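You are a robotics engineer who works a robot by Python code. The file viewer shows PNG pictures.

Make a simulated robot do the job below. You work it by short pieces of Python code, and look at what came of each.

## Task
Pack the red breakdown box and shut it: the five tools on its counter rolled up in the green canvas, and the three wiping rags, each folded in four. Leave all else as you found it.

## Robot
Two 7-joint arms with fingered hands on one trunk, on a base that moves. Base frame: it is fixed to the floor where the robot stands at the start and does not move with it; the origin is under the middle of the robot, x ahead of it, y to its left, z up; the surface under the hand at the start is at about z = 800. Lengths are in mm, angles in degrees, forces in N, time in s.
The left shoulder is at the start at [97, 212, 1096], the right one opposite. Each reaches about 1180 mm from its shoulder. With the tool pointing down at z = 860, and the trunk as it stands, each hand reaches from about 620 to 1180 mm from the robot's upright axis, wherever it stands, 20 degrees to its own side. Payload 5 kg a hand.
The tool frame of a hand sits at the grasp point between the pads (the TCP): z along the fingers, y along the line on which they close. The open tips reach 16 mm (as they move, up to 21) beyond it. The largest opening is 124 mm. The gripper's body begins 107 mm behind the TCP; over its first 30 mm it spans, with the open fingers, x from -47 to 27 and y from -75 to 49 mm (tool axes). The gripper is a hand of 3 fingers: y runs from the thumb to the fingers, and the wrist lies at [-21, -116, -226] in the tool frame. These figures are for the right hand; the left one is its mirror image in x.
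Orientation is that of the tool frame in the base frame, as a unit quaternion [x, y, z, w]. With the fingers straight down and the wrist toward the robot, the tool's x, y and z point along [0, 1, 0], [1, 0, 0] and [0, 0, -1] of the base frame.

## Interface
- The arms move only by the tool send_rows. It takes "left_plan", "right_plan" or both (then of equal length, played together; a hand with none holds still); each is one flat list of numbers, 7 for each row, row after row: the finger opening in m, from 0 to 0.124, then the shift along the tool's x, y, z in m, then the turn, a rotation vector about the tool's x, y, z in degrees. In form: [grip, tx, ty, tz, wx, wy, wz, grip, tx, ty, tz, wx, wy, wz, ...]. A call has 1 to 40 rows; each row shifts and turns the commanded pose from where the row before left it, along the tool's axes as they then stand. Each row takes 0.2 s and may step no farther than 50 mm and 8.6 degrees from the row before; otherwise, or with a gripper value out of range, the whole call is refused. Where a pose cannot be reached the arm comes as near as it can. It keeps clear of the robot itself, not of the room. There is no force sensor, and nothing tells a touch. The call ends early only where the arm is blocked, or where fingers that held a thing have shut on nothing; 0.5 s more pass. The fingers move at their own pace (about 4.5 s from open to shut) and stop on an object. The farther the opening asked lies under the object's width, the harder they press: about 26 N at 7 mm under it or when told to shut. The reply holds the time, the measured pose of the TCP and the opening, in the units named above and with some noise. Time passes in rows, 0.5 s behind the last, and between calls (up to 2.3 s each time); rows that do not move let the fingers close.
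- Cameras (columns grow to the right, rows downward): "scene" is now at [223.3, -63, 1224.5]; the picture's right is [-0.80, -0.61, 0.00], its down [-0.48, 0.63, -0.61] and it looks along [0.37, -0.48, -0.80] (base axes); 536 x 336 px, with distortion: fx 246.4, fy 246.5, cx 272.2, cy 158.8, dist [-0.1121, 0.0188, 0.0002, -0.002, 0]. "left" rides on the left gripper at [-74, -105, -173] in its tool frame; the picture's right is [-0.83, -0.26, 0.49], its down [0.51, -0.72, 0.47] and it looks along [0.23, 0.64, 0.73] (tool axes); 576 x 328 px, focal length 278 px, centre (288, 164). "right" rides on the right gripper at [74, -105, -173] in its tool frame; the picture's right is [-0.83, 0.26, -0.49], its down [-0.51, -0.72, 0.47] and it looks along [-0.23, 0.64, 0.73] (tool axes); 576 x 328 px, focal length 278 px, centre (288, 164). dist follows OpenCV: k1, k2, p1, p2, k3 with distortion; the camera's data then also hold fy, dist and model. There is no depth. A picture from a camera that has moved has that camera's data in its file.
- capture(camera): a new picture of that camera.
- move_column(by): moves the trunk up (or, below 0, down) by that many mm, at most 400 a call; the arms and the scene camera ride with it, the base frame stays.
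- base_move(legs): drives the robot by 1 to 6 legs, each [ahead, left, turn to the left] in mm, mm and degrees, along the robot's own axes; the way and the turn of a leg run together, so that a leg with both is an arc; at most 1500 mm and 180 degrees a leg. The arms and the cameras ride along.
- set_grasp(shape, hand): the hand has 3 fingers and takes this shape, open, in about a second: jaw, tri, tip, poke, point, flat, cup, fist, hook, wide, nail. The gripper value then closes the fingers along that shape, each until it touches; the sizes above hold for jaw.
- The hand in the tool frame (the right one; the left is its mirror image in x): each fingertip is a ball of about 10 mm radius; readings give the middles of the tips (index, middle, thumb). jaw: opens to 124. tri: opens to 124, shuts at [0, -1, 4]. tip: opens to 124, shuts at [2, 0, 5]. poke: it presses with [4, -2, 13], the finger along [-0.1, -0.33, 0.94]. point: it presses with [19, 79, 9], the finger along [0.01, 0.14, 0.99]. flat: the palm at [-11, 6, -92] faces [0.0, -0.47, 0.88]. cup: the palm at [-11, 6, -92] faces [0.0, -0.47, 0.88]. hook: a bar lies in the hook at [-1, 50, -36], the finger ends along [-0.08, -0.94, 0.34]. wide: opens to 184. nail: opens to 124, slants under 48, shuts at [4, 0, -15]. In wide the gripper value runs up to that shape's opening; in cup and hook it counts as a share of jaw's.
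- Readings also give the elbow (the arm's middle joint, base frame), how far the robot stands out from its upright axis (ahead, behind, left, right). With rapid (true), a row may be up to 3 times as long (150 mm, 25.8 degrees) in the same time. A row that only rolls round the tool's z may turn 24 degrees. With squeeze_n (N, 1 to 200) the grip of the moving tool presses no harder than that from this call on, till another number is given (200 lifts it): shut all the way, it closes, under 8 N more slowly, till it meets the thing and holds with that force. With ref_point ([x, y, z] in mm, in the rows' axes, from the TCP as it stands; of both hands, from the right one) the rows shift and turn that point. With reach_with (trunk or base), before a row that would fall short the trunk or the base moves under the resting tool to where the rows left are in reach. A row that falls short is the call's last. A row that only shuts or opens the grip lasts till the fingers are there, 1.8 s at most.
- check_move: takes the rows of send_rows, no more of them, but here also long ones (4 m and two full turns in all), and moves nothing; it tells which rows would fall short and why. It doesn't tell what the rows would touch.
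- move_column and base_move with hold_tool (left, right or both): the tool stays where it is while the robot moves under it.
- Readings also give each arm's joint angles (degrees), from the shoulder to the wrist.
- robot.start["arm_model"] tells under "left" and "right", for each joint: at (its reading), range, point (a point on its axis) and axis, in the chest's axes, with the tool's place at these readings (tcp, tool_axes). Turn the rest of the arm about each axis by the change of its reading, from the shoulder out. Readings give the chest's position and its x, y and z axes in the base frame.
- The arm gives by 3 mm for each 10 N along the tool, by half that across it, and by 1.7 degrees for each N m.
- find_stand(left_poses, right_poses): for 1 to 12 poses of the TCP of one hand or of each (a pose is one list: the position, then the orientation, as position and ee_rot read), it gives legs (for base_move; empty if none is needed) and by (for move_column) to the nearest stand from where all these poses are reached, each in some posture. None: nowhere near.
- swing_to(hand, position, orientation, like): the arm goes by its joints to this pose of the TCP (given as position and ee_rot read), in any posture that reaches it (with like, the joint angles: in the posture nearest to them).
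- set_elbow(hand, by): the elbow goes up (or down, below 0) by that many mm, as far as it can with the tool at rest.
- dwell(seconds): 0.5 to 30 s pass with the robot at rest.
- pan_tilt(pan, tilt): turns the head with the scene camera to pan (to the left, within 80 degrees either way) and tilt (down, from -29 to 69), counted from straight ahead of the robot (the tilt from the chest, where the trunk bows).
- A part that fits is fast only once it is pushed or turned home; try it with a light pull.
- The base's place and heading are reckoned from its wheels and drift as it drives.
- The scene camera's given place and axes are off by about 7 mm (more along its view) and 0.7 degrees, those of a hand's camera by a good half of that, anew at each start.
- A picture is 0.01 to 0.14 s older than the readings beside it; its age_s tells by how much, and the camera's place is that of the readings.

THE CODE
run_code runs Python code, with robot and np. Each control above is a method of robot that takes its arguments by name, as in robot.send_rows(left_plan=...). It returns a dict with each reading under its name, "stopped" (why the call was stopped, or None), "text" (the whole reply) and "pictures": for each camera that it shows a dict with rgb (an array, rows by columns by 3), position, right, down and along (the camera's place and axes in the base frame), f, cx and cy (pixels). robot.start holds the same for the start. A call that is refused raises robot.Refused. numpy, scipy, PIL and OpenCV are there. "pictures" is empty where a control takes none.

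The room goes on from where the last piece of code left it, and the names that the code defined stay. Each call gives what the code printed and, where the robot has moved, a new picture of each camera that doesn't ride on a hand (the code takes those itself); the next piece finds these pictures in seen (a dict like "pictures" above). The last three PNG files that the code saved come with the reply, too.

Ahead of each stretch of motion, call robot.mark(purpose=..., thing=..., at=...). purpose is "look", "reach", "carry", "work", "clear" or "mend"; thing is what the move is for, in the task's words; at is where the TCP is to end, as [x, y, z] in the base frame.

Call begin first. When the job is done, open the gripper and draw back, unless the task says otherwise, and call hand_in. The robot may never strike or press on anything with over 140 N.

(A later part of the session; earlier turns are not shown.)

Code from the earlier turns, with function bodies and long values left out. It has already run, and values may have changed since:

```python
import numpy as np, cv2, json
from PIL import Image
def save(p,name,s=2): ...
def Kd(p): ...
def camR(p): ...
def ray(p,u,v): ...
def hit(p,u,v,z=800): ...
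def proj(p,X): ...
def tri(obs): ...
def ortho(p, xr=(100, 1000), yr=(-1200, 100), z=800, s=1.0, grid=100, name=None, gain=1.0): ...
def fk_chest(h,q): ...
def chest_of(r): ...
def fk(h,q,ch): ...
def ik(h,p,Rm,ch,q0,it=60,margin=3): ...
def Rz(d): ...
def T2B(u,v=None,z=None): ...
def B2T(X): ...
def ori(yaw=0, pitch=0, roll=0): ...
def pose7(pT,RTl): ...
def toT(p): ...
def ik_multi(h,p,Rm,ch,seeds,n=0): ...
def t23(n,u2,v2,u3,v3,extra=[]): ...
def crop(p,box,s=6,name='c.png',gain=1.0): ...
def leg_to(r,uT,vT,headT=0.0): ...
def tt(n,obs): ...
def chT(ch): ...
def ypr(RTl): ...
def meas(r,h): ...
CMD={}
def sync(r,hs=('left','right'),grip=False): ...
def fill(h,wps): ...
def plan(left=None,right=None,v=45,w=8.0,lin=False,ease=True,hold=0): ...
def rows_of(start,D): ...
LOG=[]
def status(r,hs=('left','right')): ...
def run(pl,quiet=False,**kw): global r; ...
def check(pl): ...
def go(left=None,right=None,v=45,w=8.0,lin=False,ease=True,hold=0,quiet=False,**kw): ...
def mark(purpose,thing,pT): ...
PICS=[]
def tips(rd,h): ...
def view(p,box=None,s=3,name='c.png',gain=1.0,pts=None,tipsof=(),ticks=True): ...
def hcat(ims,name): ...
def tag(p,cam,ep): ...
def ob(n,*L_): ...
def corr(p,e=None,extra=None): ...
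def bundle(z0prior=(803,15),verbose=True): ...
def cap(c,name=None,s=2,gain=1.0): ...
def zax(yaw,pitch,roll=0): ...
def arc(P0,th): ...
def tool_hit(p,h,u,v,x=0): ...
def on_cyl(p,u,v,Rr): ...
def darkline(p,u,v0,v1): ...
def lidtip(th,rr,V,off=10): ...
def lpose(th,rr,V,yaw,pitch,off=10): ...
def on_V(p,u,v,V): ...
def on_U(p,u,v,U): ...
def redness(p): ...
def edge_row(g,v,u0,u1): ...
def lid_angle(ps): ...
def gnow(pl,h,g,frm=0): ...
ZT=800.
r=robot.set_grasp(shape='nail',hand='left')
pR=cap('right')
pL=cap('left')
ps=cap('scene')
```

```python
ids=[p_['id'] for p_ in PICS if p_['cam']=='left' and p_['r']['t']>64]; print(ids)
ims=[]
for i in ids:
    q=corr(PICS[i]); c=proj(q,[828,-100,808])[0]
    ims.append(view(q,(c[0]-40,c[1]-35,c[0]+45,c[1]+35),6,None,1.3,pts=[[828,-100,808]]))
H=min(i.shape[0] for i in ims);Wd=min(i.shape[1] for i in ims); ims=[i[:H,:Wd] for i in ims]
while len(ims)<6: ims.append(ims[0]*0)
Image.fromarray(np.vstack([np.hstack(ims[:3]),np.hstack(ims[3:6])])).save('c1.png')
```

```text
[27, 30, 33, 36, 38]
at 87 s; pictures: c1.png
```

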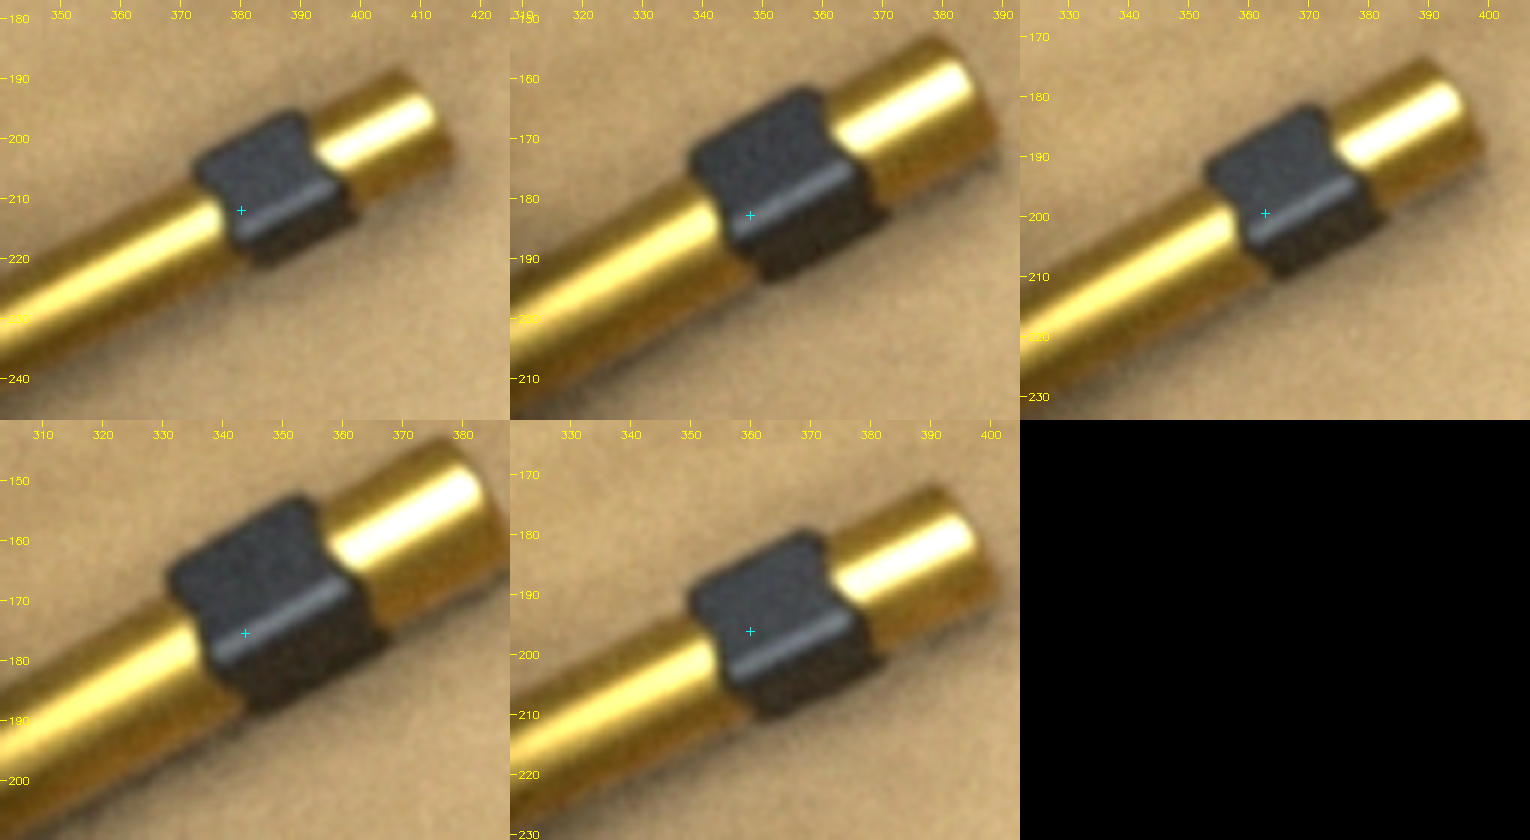

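```python
q={i:corr(PICS[i]) for i in ids}
print(tri([(q[27],385.5,208.5),(q[30],354,178)]),tri([(q[33],367.5,196),(q[36],349.5,170.5)]))
print('bottom corner',tri([(q[27],400,213),(q[30],371.5,183)]),tri([(q[33],383.5,200.5),(q[36],368,177)]))
for i in (30,36):
    X=tri([(q[33],367.5,196),(q[36],349.5,170.5)])[0]; d=np.linalg.norm(X-q[i]['position']); print(i,d,tips(q[i]['r'],'left').round(1))
a=ray(q[36],300,181);b=ray(q[36],310,199.5); print(np.arccos(a@b)*np.linalg.norm(hit(q[36],305,190,807)-q[36]['position']))
print([hit(q[33],u,v,805).round(1) for u,v in ((80,300),(96,303),(198,321))])
view(q[27],(80,280,250,328),8,'c1.png',1.6);
```

```text
(array([ 827.56583308, -105.69270434,  811.01076166]), [0.1, 0.1]) (array([ 827.60274115, -104.9345043 ,  810.92687793]), [0.1, 0.1])
bottom corner (array([ 820.60483725, -114.51002279,  805.35100475]), [0.1, 0.1]) (array([ 820.2376711 , -113.67427513,  805.97469673]), [0.3, 0.3])
30 206.47224255365197 [[847.3 -47.4 811.1]
 [847.8 -24.1 811.4]
 [795.9 -40.7 812.9]]
36 184.6702216939303 [[849.3 -43.3 810.6]
 [822.  -26.9 851.2]
 [803.4 -43.2 811.1]]
14.68398299493741
[array([882.5, 282.2, 805. ]), array([866.4, 246.2, 805. ]), array([795. ,  83.9, 805. ])]
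at 87 s; pictures: c1.png
```

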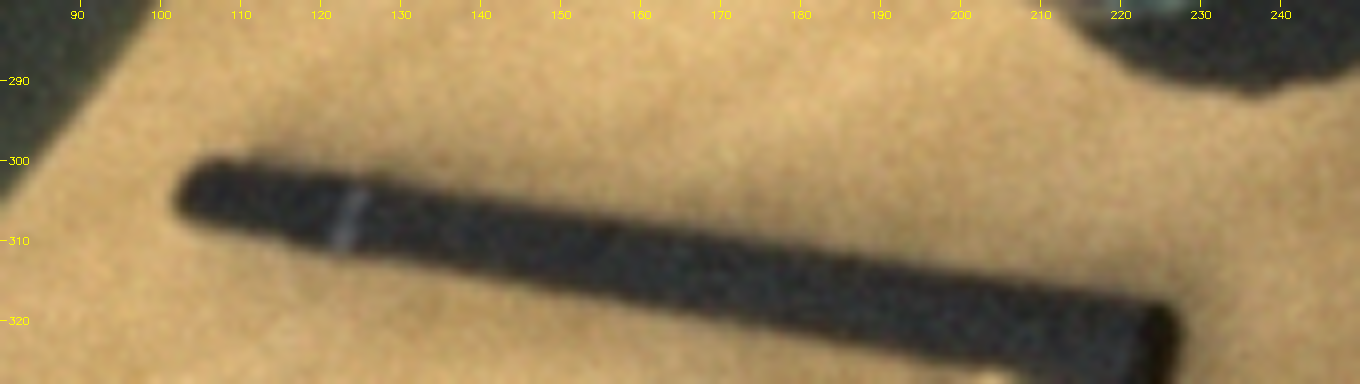

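```python
mark('carry','red tool onto the green canvas',[515,-10,826])
pl=plan(right=[[885,-375,900,-75,0,0,0],[820,-330,930,-10,0,0,0]],v=35,w=7); check(pl); run(pl)
r=robot.set_elbow(hand='right',by=300); print(r['text'].split('\n')[-1]); status(r,['right'])
```

```text
check(12 rows): every row is in reach
right fingertips at the last pose, as now bent (base frame): [[661.0, -605.0, 925.0], [650.0, -626.0, 924.0], [629.0, -596.0, 926.0]]
right at [820.2, -329.8, 930.0, -10.1, -0.1, 0.1, 11.6] err [0.2, 0.2, 0.0, -0.1, -0.1, 0.1] q [63, 17, -15, 94, 9, -94, 26] elb [349.0, -459.0, 920.0]
head pan, tilt: [-12.1, 45.0]
right at [820.5, -330.2, 929.8, -10.0, -0.0, 0.0, 11.6] err [0.5, -0.2, -0.2, -0.0, -0.0, 0.0] q [108, 46, -93, 94, 50, -67, 71] elb [401.0, -649.0, 1218.0]
at 93 s; pictures: scene
```

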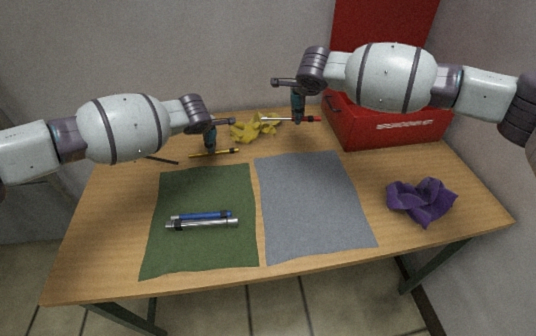

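```python
gc=hit(q[38],366,195,810.5); gb=hit(q[38],295,235,810.5); gy=-np.degrees(np.arctan((gc[0]-gb[0])/(gc[1]-gb[1]))); print(gc,gb,gy)
r=robot.set_grasp(shape='jaw',hand='left'); CMD['left'][6]=124
pl=plan(left=[[828,-60,845,gy,0,0,30],[gc[0],gc[1]+4,848,gy,0,0,30],[gc[0],gc[1]+4,842,gy,0,0,30]],
        right=[[620,-250,925,-5,10,0,0],[515,-50,875,-5,24,0,0],[512,-20,830,-4.8,27,0,0]],v=[40,35,12])
gnow(pl,'left',30); check(pl); run(pl)
mark('clear','red tool',[520,-250,930])
go(right=[[None]*6+[26]],left=[[None]*6+[30]],hold=1)
pl=plan(right=[[503,-25,865,-4,22,0,34],[540,-160,925,5,5,0,40],[600,-330,950,10,0,0,45]],v=[22,45,45]); run(pl)
ps=cap('scene');pL=cap('left')
ortho(ps,xr=(370,900),yr=(-480,320),z=ZT+13,s=1.6,grid=50,name='o1.png',gain=1.3)
view(pL,(150,100,450,328),4,'c1.png',1.3,tipsof=['left'],pts=[gc]);
```

```text
[ 825.57196531 -104.55187786  810.5       ] [820.6048854  -41.61815114 810.5       ] 4.512746929664278
check(18 rows): every row is in reach
left fingertips at the last pose, as now bent (base frame): [[798.0, -423.0, 838.0], [805.0, -399.0, 837.0], [664.0, -373.0, 840.0]]
right fingertips at the last pose, as now bent (base frame): [[487.0, -202.0, 832.0], [477.0, -224.0, 832.0], [458.0, -197.0, 818.0]]
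left at [825.4, -100.6, 842.0, 4.7, -0.1, -0.1, 29.7] err [-0.1, -0.1, 0.0, 0.2, -0.1, -0.1] q [106, 23, -100, 82, 46, -62, 76] elb [450.0, 252.0, 1184.0]
right at [511.5, -19.2, 829.7, -4.8, 26.8, -0.1, 12.2] err [-0.5, 0.8, -0.3, -0.0, -0.2, -0.1] q [91, 17, -109, 122, -1, -112, 111] elb [459.0, -431.0, 1060.0]
left at [825.4, -100.6, 841.7, 4.7, -0.1, -0.1, 29.7] err [-0.1, -0.1, -0.3, 0.2, -0.1, -0.1] q [106, 23, -100, 82, 46, -62, 76] elb [450.0, 252.0, 1184.0]
right at [511.7, -19.4, 830.2, -4.8, 26.8, -0.1, 25.4] err [-0.3, 0.6, 0.2, -0.0, -0.2, -0.1] q [91, 17, -109, 122, -1, -112, 111] elb [459.0, -431.0, 1060.0]
right at [600.6, -329.7, 949.7, 10.0, 0.1, 0.1, 43.9] err [0.6, 0.3, -0.3, 0.0, 0.1, 0.1] q [106, 66, -92, 128, 48, -65, 65] elb [278.0, -757.0, 1224.0]
at 102 s; pictures: scene, o1.png, c1.png
```

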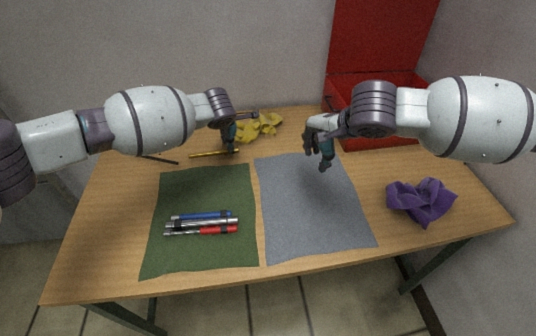

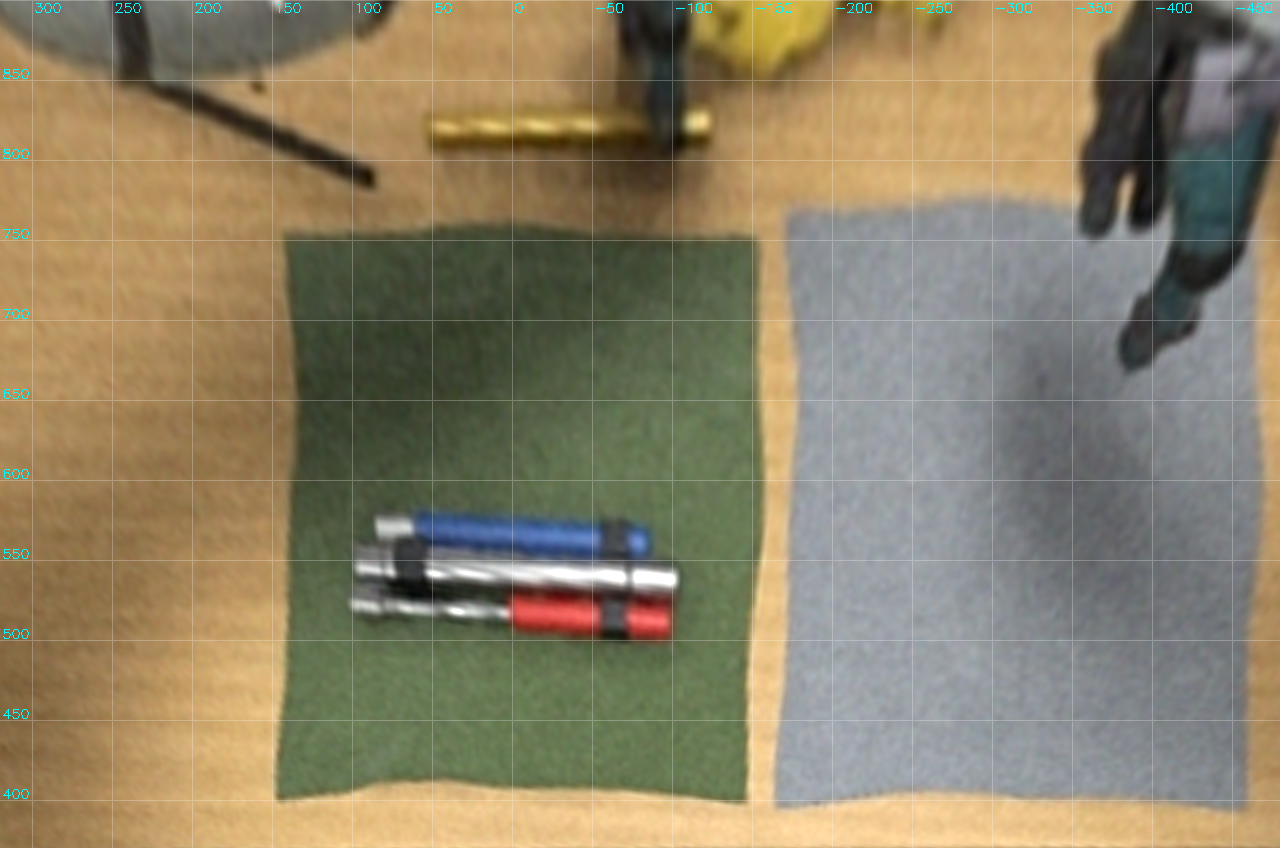

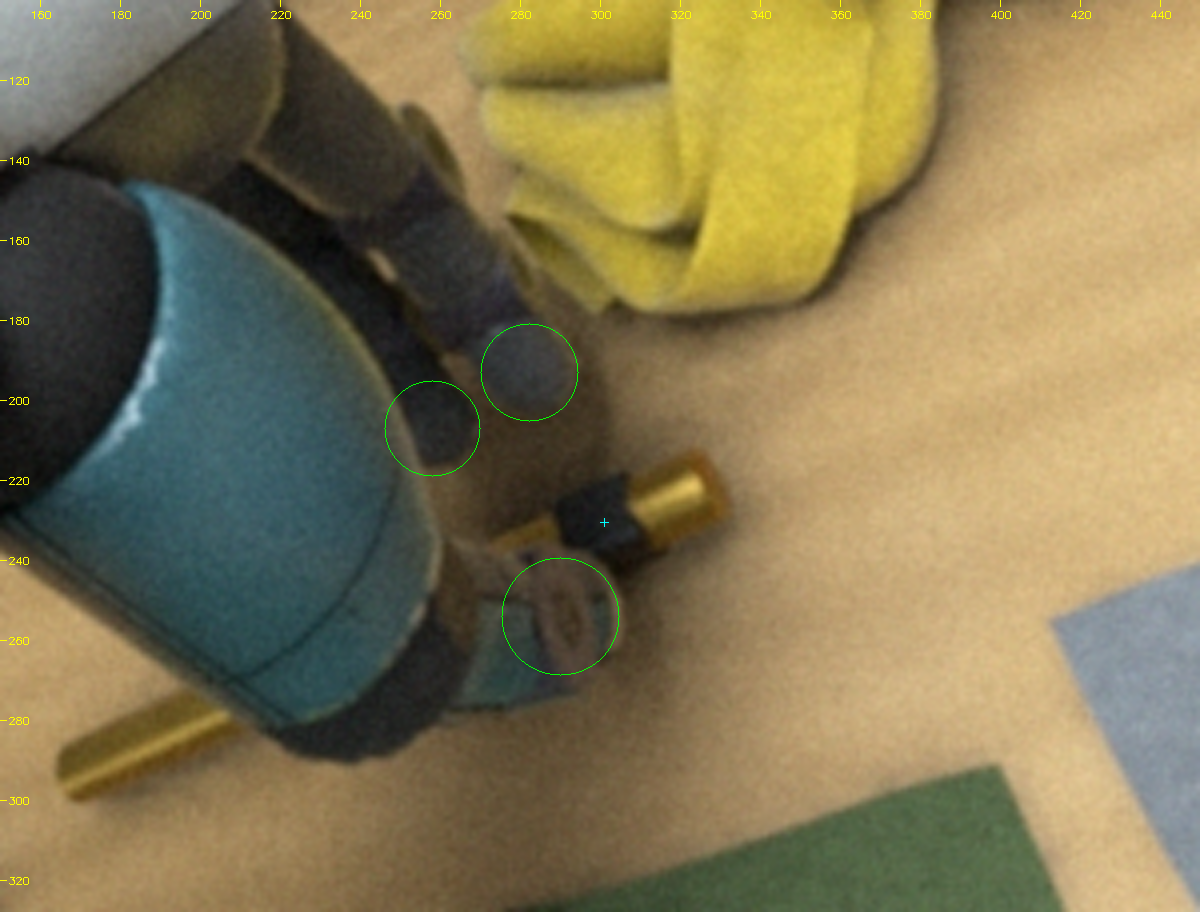

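```python
mark('mend','gold tool',[gc[0],gc[1]+4,814])
go(left=[[None,None,813.5]],v=12)
go(left=[[None]*6+[0]],hold=2,squeeze_n=22); print(r['left_fingertips'])
pa=cap('left')
go(left=[[None,None,835]],v=6); print(r['left_fingertips'])
pL=cap('left')
hcat([view(pa,(130,130,360,320),3,None,1.3,tipsof=['left']),view(pL,(130,130,360,320),3,None,1.3,tipsof=['left'])],'c1.png')
```

```text
left at [825.7, -100.5, 816.7, 4.7, -0.1, -0.1, 30.0] err [0.1, 0.0, 3.2, 0.2, -0.1, -0.1] q [104, 22, -100, 80, 45, -60, 77] elb [449.0, 247.0, 1168.0]
left at [825.1, -101.2, 816.7, 4.7, -0.1, -0.2, 9.6] err [-0.5, -0.6, 3.2, 0.2, -0.1, -0.2] q [104, 22, -100, 80, 45, -60, 77] elb [449.0, 247.0, 1168.0]
[[-8.9, 11.6, 5.2], [15.2, 13.9, 3.5], [-0.3, -17.8, 4.1]]
left at [825.3, -100.7, 834.3, 4.7, -0.1, -0.1, 9.2] err [-0.2, -0.1, -0.7, 0.2, -0.1, -0.1] q [106, 23, -100, 81, 46, -61, 77] elb [450.0, 250.0, 1180.0]
[[-8.9, 11.6, 5.2], [15.1, 12.7, 4.2], [-0.3, -17.8, 4.1]]
at 107 s; pictures: scene, c1.png
```

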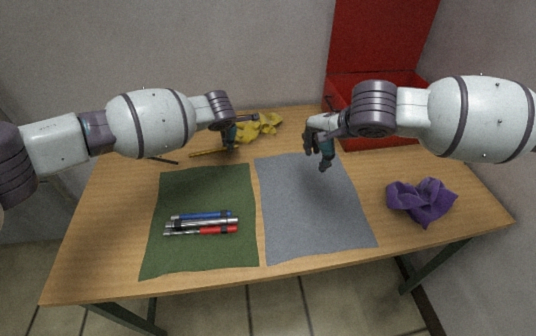

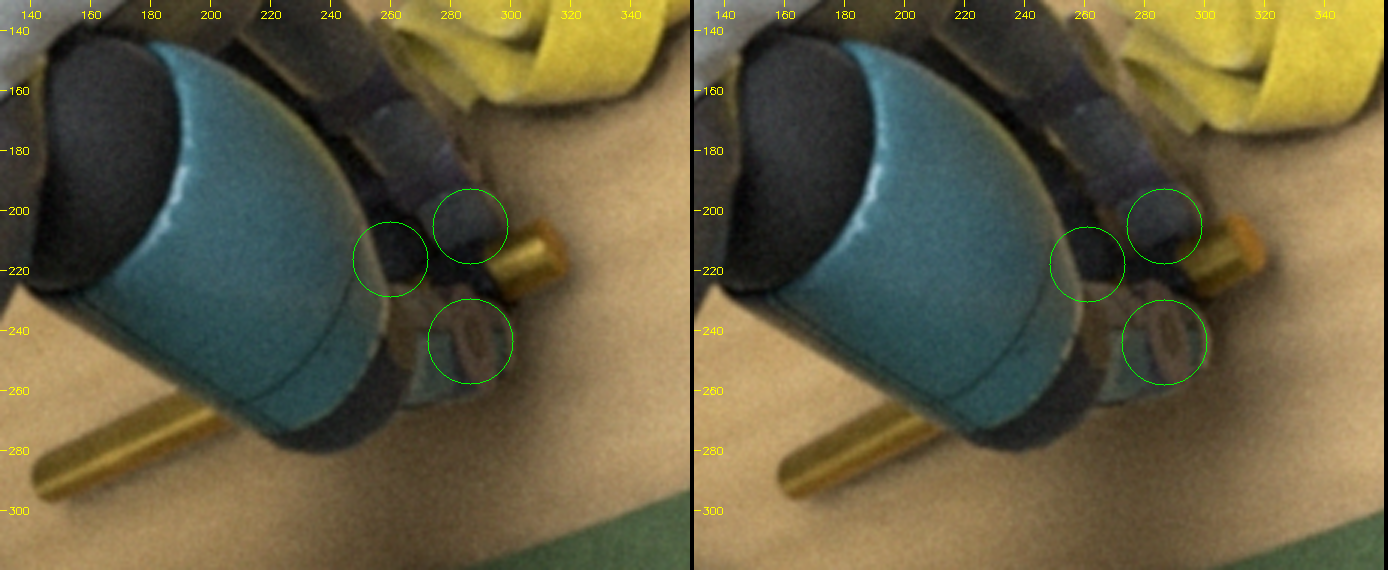

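```python
def rodpose(E,Lr,al,yaw,off,lag=8.5,g=0):
    d=Rz(yaw)@np.array([0,-np.cos(np.radians(al)),np.sin(np.radians(al))]); Pp=np.array(E,float)+Lr*d
    ro=-max(0,al-lag); return [*(Pp-ori(yaw,0,ro)@off),yaw,0,ro,g]
off=np.array([-4.5,-3,4.]); c=CMD['left']
Pp=c[:3]+ori(*c[3:6])@off; E0=Pp-155*(Rz(c[3])@np.array([0,-np.cos(np.radians(8.5)),np.sin(np.radians(8.5))])); print(Pp,E0)
wps=[rodpose(E0,155,a,c[3],off) for a in (20,35,50,65,78)]
wps+=[rodpose(E0+[-30,10,40],155,82,2,off),rodpose([620,98,850],155,82,-3,off),rodpose([559,102,840],155,80,-4,off)]
pl=plan(left=wps,v=[25,28,28,28,28,25,35,25],w=6); check(pl)
mark('carry','gold tool onto the green canvas',[552,-50,845])
run(pl); print(r['left_fingertips'])
ps=cap('scene');pL=cap('left');pR=cap('right')
view(ps,(90,90,330,290),5,'c1.png',1.3); view(pL,None,2,'c2.png',1.3,tipsof=['left']); view(pR,None,2,'c3.png',1.3);
```

```text
[ 822.93532973 -105.27396985  831.        ] [810.87375018  47.54824443 808.08954127]
check(23 rows): every row is in reach
left fingertips at the last pose, as now bent (base frame): [[559.0, -141.0, 996.0], [563.0, -134.0, 974.0], [533.0, -125.0, 988.0]]
left at [560.0, 80.2, 989.3, -4.1, 0.3, -71.3, 8.9] err [-0.5, 0.1, -0.3, -0.1, 0.3, 0.2] q [51, 73, -45, 116, 139, -21, 3] elb [83.0, 529.0, 1122.0]
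[[-7.9, 13.7, 4.9], [15.3, 11.9, 3.9], [-1.0, -16.6, 2.6]]
at 112 s; pictures: scene, c1.png, c2.png, c3.png
```

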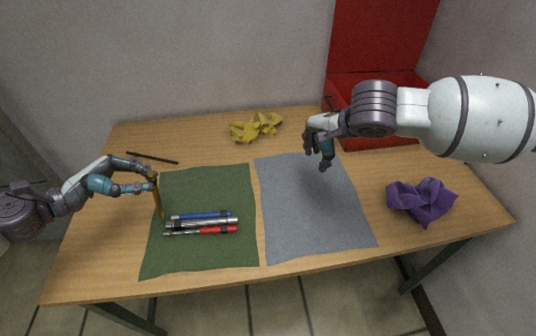

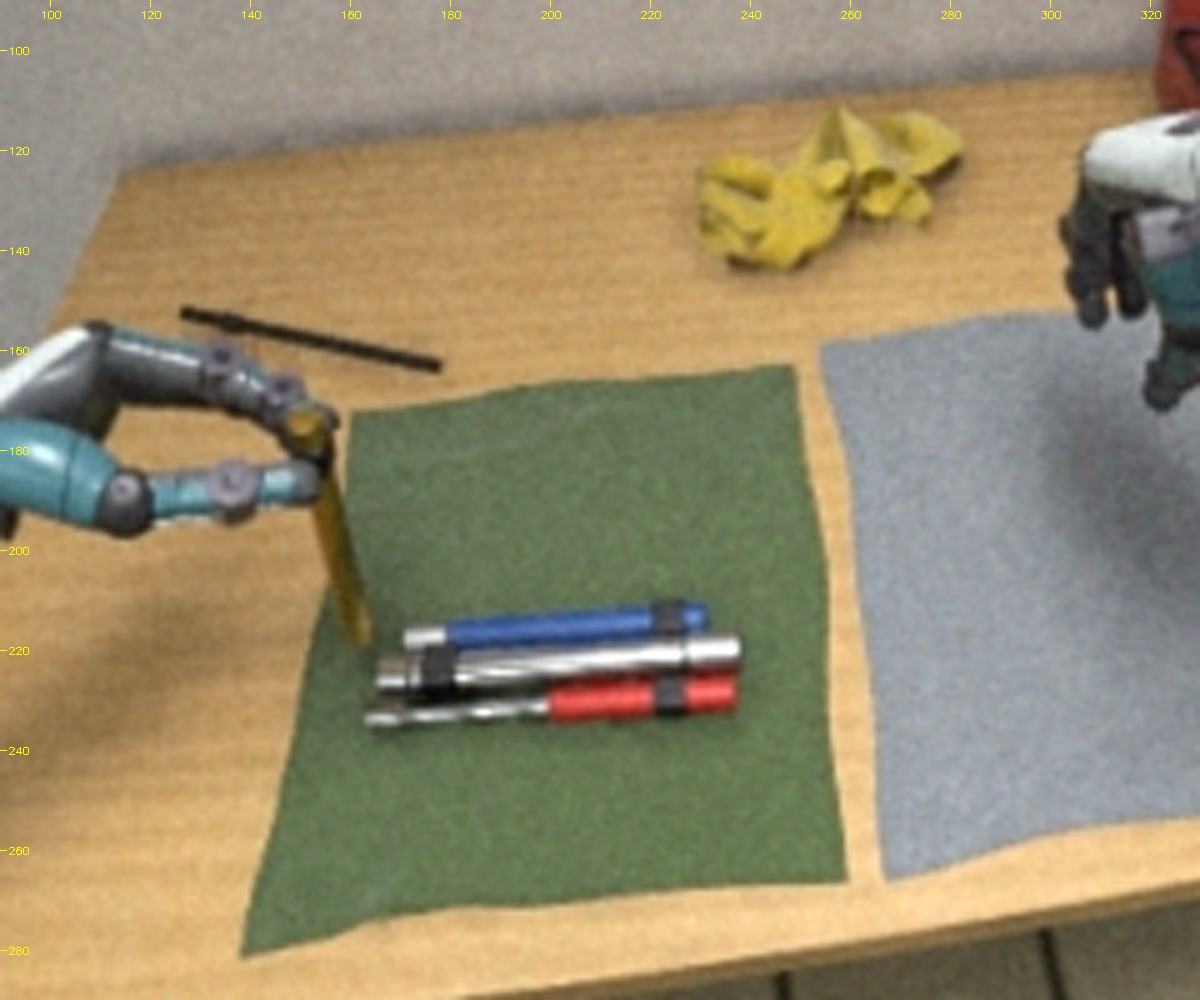

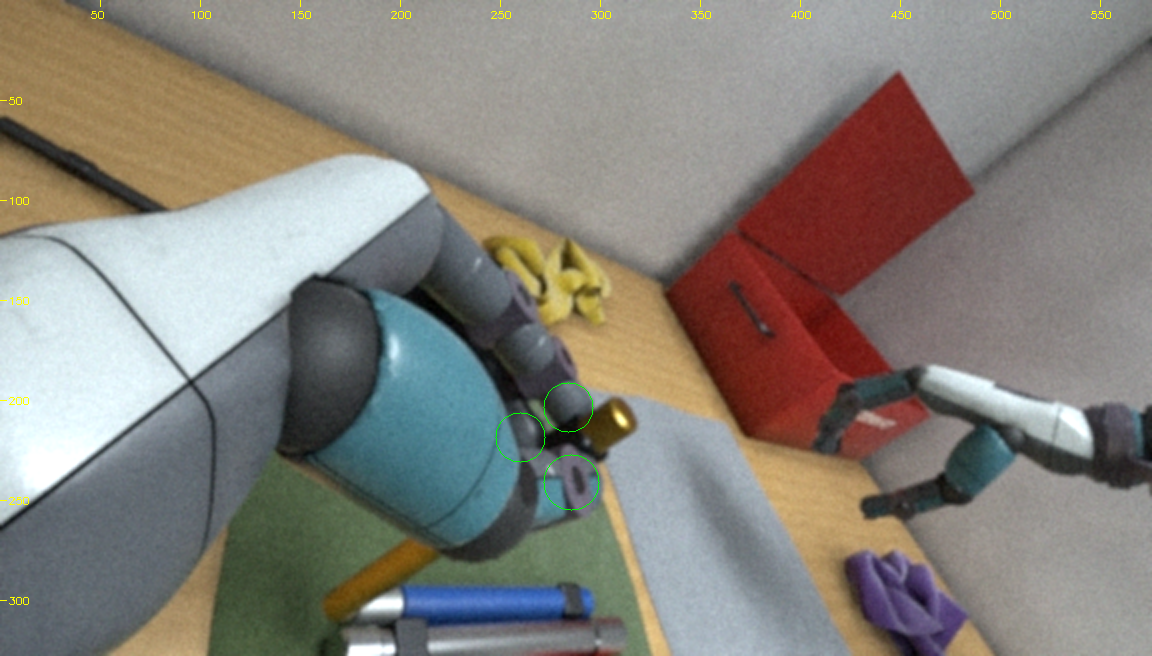

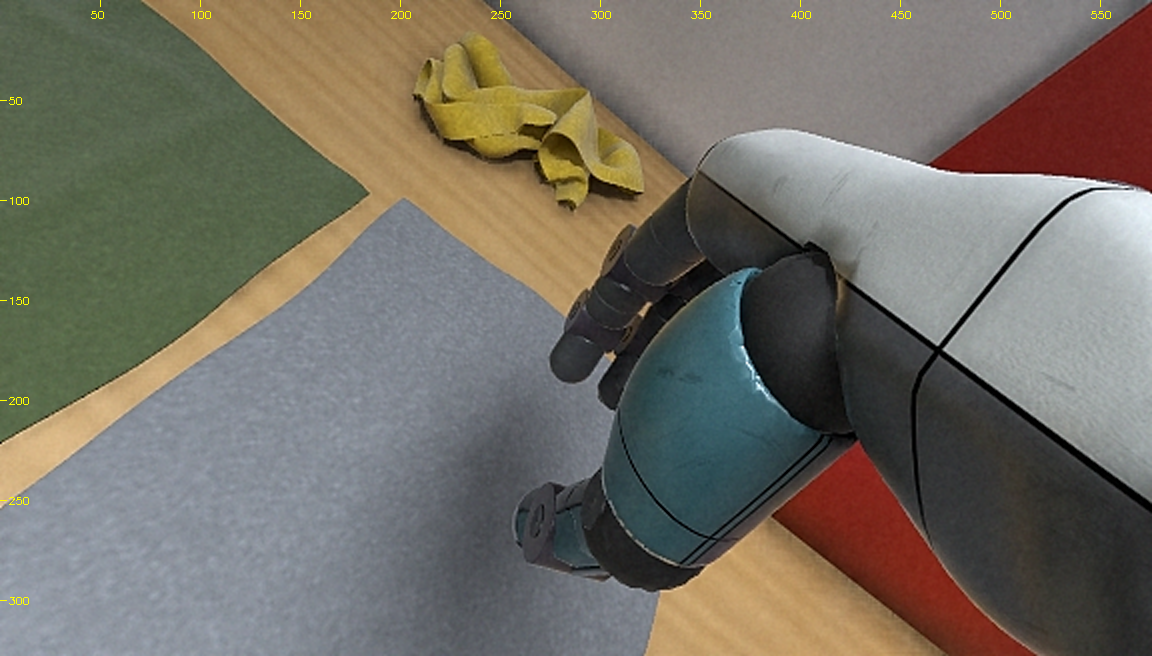

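```python
En=tri([(ps,162,219),(pL,165,304)]); print(En)
c=CMD['left']; Pp=c[:3]+ori(*c[3:6])@off; print(Pp,np.linalg.norm(Pp-En[0]))
print([hit(ps,u,v,813).round(0) for u,v in ((171,217.5),(230,213),(165.5,224.5),(237,220),(163,233.5),(236,228))])
yw=-4
wps=[rodpose([561,103,ez],155,a,yw,off,lag=lg_) for a,ez,lg_ in ((76,812,8.5),(60,811,8.5),(42,816,8.5),(24,823,8.5),(10,828,8),(2,829,2))]
pl=plan(left=wps,v=[18,25,25,25,18,10],w=6); check(pl); run(pl)
pL=cap('left'); view(pL,None,2,'c2.png',1.3,tipsof=['left']); print(r['left_fingertips'])
```

```text
(array([558.89087726,  99.43221431, 833.84859071]), [3.4, 3.4])
[557.1224719   75.15009719 992.64520172] 160.65214638448091
[array([570.,  83., 813.]), array([561., -84., 813.]), array([550.,  96., 813.]), array([ 535., -102.,  813.]), array([522., 100., 813.]), array([511., -98., 813.])]
check(16 rows): every row is in reach
left fingertips at the last pose, as now bent (base frame): [[508.0, -258.0, 833.0], [516.0, -237.0, 834.0], [483.0, -239.0, 835.0]]
left at [553.2, -47.5, 843.1, -3.9, 0.1, -0.1, 9.9] err [-0.3, -0.2, 4.7, 0.1, 0.1, -0.1] q [82, 45, -80, 126, 27, -81, 74] elb [301.0, 403.0, 1064.0]
[[-7.9, 13.7, 4.9], [15.4, 11.6, 3.2], [0.1, -16.3, 4.3]]
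at 115 s; pictures: scene, c2.png
```

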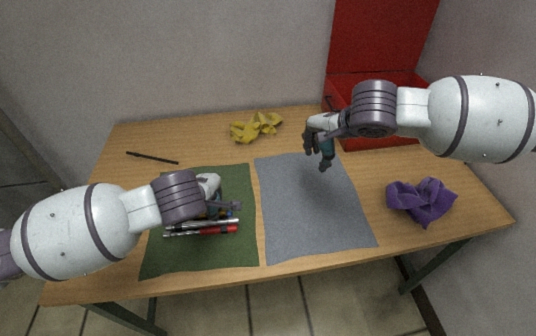

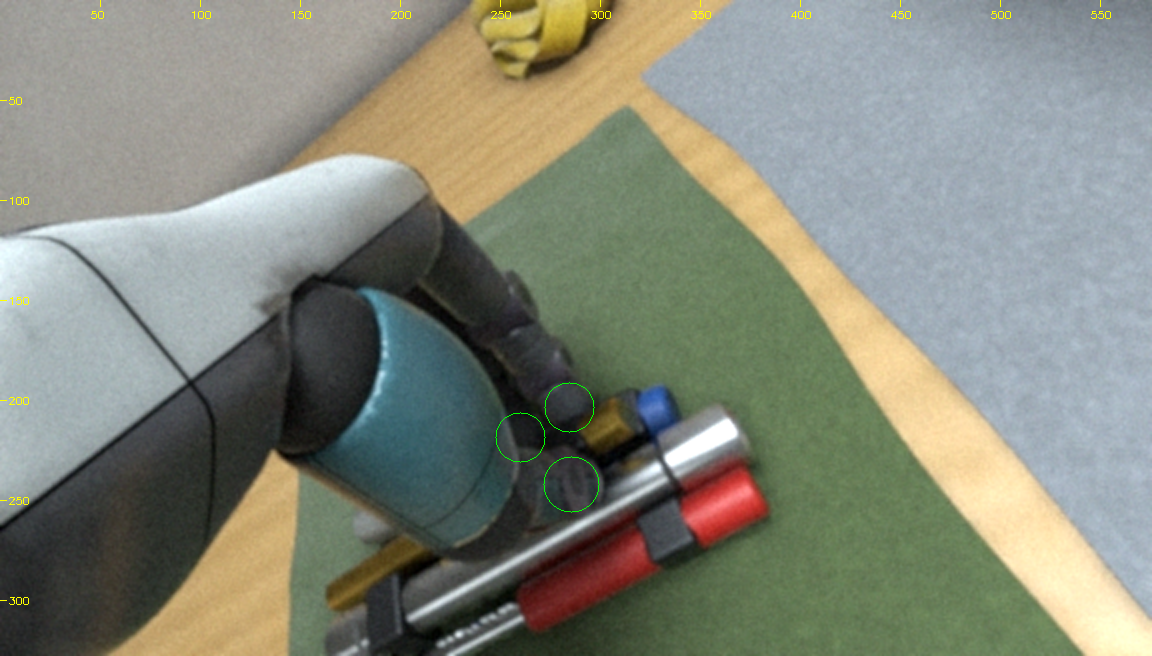

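```python
mark('clear','gold tool',[600,0,900])
go(left=[[None,None,841.5,None,None,None,23]],hold=2)
mark('reach','black tool',[838,188,795])
go(left=[[556,-45,880,-5,0,0,30],[680,70,905,-14,0,0,40]],v=[20,45],quiet=True)
r=robot.set_grasp(shape='nail',hand='left'); CMD['left'][6]=124
pl=plan(left=[[815,180,875,-23,0,0,23],[838,190,835,-24,0,0,23]],v=[13,10]); gnow(pl,'left',23); run(pl)
print(r['left_fingertips'])
ps=cap('scene');pL=cap('left')
ortho(ps,xr=(370,900),yr=(-480,320),z=ZT+13,s=1.6,grid=50,name='o1.png',gain=1.3)
view(pL,None,2,'c2.png',1.3,tipsof=['left']);
```

```text
left at [553.7, -47.5, 840.9, -4.0, -0.0, 0.0, 24.8] err [0.2, -0.3, -0.6, -0.0, -0.0, 0.0] q [81, 45, -80, 126, 27, -81, 74] elb [301.0, 403.0, 1063.0]
left at [838.4, 190.2, 834.8, -23.8, 0.0, 0.1, 22.4] err [0.4, 0.2, -0.2, 0.2, 0.0, 0.1] q [91, 45, -74, 74, 73, -47, 1] elb [329.0, 406.0, 1119.0]
[[-5.1, 20.8, -14.2], [12.7, -4.2, -57.4], [-3.2, -22.7, -16.1]]
at 124 s; pictures: scene, o1.png, c2.png
```

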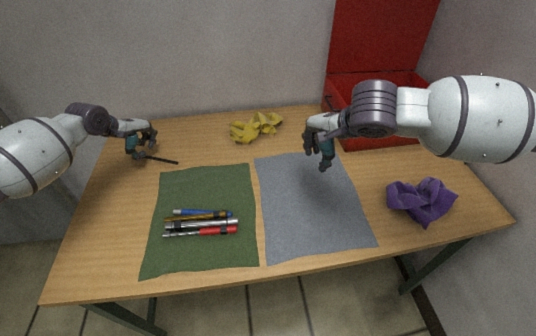

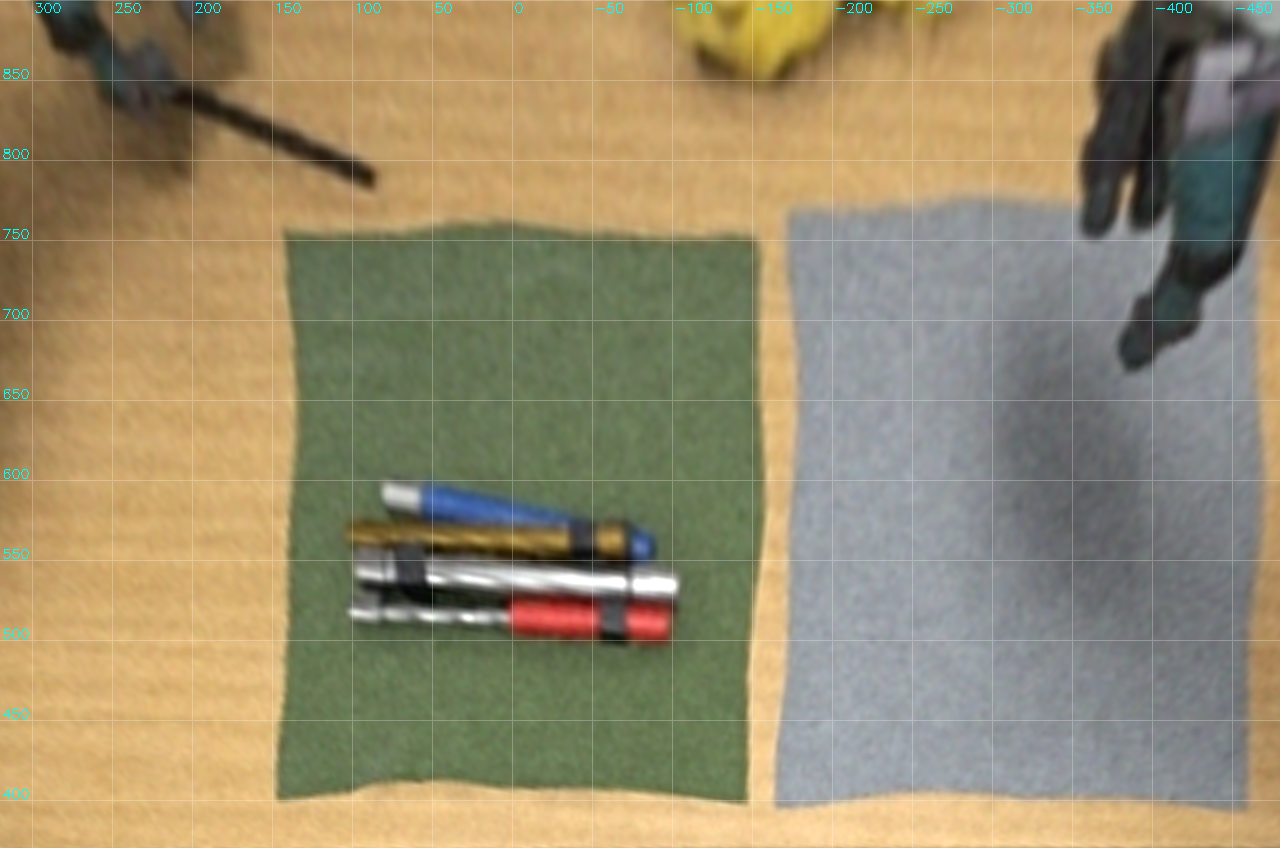

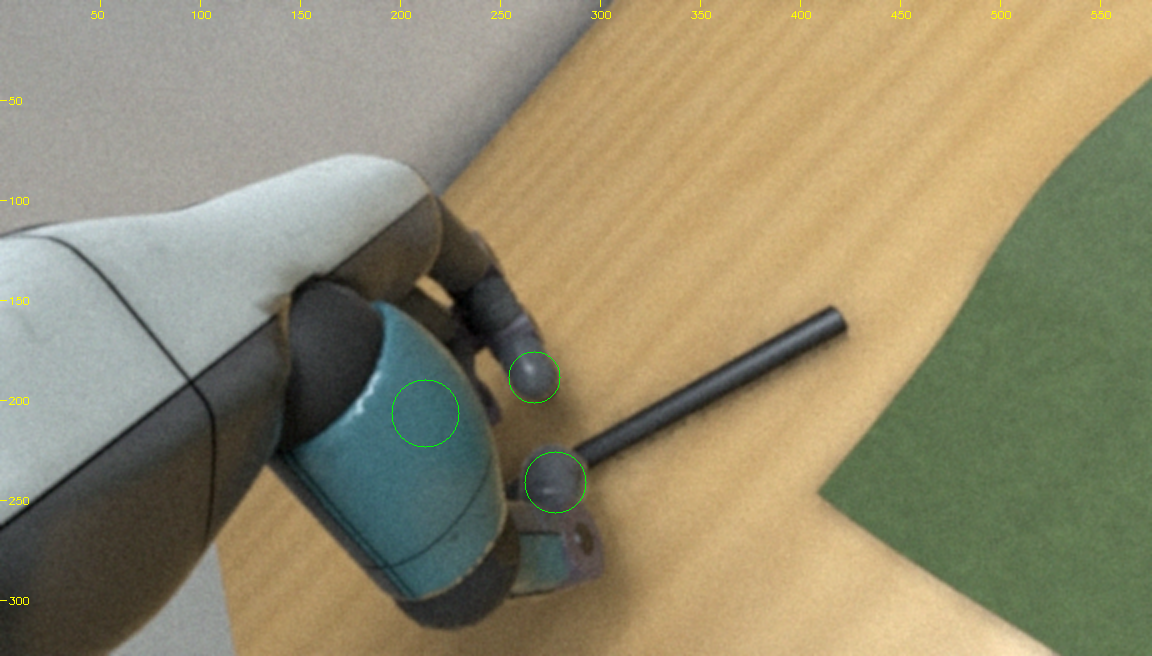

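```python
e1=hit(pL,420,159,807.5); e2=hit(pL,296,227,807.5); d=(e2-e1)/np.linalg.norm(e2-e1); by=-np.degrees(np.arctan(d[0]/d[1])); bc=e1+110*d; print(e1,e2,by,bc)
tp=bc-ori(by)@np.array([-4.1,-1,0])
go(left=[[tp[0],tp[1],812,by,0,0,23],[tp[0],tp[1],790,by,0,0,23]],v=[15,9]); print(tips(r,'left').round(1))
pa=cap('left')
go(left=[[None]*6+[0]],hold=2,squeeze_n=12); print(r['left_fingertips'])
pb=cap('left')
mark('carry','black tool onto the green canvas',[525,0,820])
try: go(left=[[None,None,820]],v=7)
except RuntimeError as e: sync(r,['left'])
print(r['left_fingertips'])
pL=cap('left')
hcat([view(x,(200,110,440,300),2.2,None,1.3,tipsof=['left']) for x in (pa,pb,pL)],'c1.png')
```

```text
[797.15806449  86.49761167 807.5       ] [840.87040139 187.01947508 807.5       ] -23.50200690631012 [841.02399546 187.37268342 807.5       ]
left at [844.1, 190.6, 795.1, -23.7, 0.3, 0.0, 23.8] err [0.5, -0.1, 5.1, -0.2, 0.3, 0.0] q [89, 43, -75, 70, 74, -43, -1] elb [334.0, 394.0, 1103.0]
[[860.8 178.1 811.5]
 [845.1 204.  852.5]
 [822.4 196.8 811.8]]
left at [844.5, 189.9, 794.8, -23.8, 0.4, -0.0, 7.6] err [0.9, -0.8, 4.8, -0.3, 0.4, -0.0] q [89, 43, -75, 70, 74, -43, -1] elb [334.0, 394.0, 1103.0]
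[[-5.5, 9.1, -16.7], [12.9, -3.8, -68.8], [-2.9, -16.2, -17.0]]
left at [844.1, 190.9, 820.1, -23.7, 0.0, 0.1, 3.6] err [0.6, 0.1, 0.1, -0.2, 0.0, 0.1] q [90, 44, -74, 72, 74, -46, 0] elb [332.0, 400.0, 1113.0]
[[-7.0, 10.6, -13.8], [13.1, -3.0, -70.8], [-2.7, -14.5, -17.4]]
at 129 s; pictures: scene, c1.png
```

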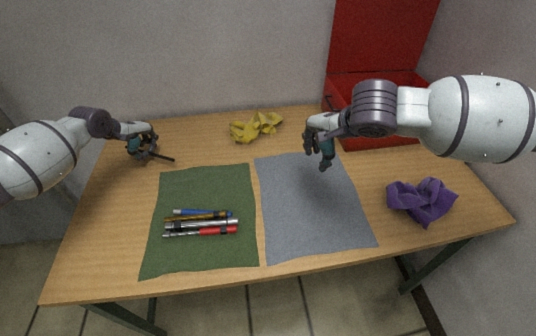

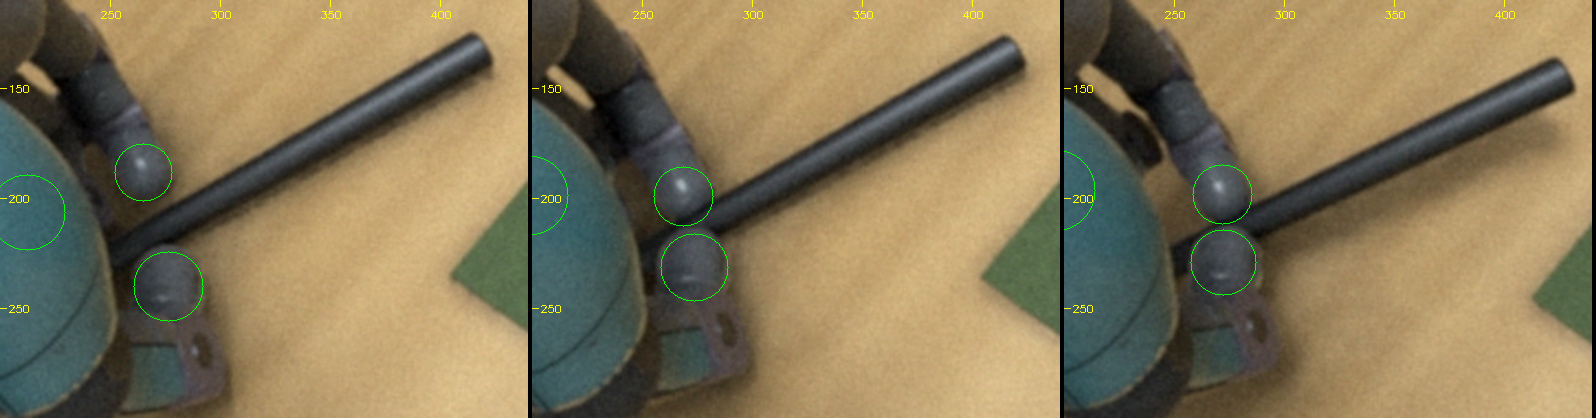

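```python
try:
    go(left=[[800,165,842,-20,0,0,0],[580,20,846,-1,0,0,0],[526,2,838,1,0,0,0],[525,2,820,1,0,0,0]],v=[30,42,25,12],w=6)
except RuntimeError as e: sync(r,['left'])
print(r['left_fingertips'])
pL=cap('left'); view(pL,None,2,'c2.png',1.3,tipsof=['left']);
```

```text
left at [525.1, 1.2, 823.0, 0.9, 0.4, -0.2, 3.3] err [0.1, -0.8, 3.0, -0.1, 0.4, -0.2] q [76, 51, -78, 130, 23, -81, 77] elb [255.0, 438.0, 1060.0]
[[-7.3, 9.6, -13.8], [13.1, -3.0, -70.8], [-2.8, -16.3, -15.6]]
at 133 s; pictures: scene, c2.png
```

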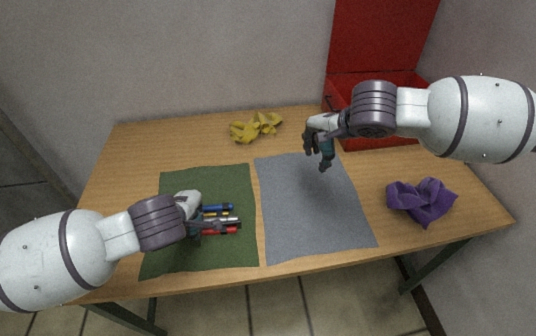

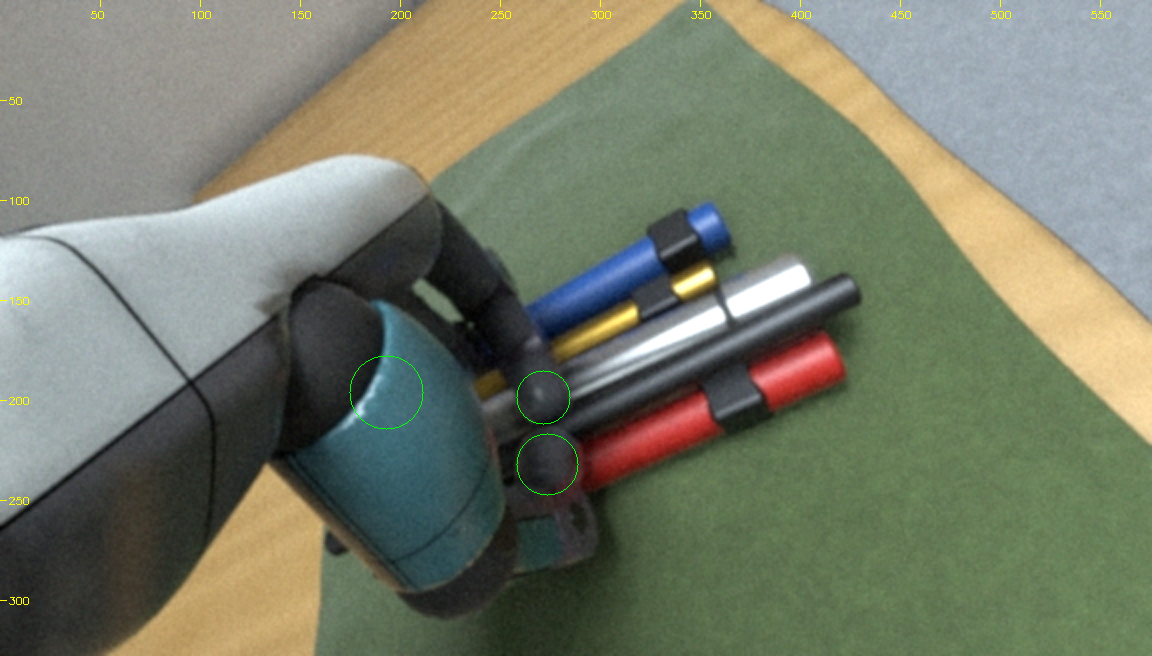

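```python
mark('clear','black tool',[470,130,900])
go(left=[[None,None,823,None,None,None,20]],hold=2)
go(left=[[523,5,860,0,0,0,24],[490,130,900,-25,0,0,30]],v=[20,40])
ps=cap('scene');pL=cap('left')
ortho(ps,xr=(370,800),yr=(-200,200),z=ZT+13,s=2.4,grid=50,name='o1.png',gain=1.3)
view(pL,None,2,'c2.png',1.3,tipsof=['left']);
```

```text
left at [524.7, 1.6, 822.8, 0.9, -0.1, -0.1, 20.5] err [-0.3, -0.4, -0.2, -0.1, -0.1, -0.1] q [76, 51, -78, 130, 24, -81, 77] elb [255.0, 437.0, 1061.0]
left at [489.9, 129.9, 900.0, -24.9, 0.3, -0.2, 29.0] err [-0.1, -0.1, 0.0, 0.1, 0.3, -0.2] q [81, 76, -74, 134, 50, -52, 39] elb [115.0, 539.0, 1188.0]
at 136 s; pictures: scene, o1.png, c2.png
```

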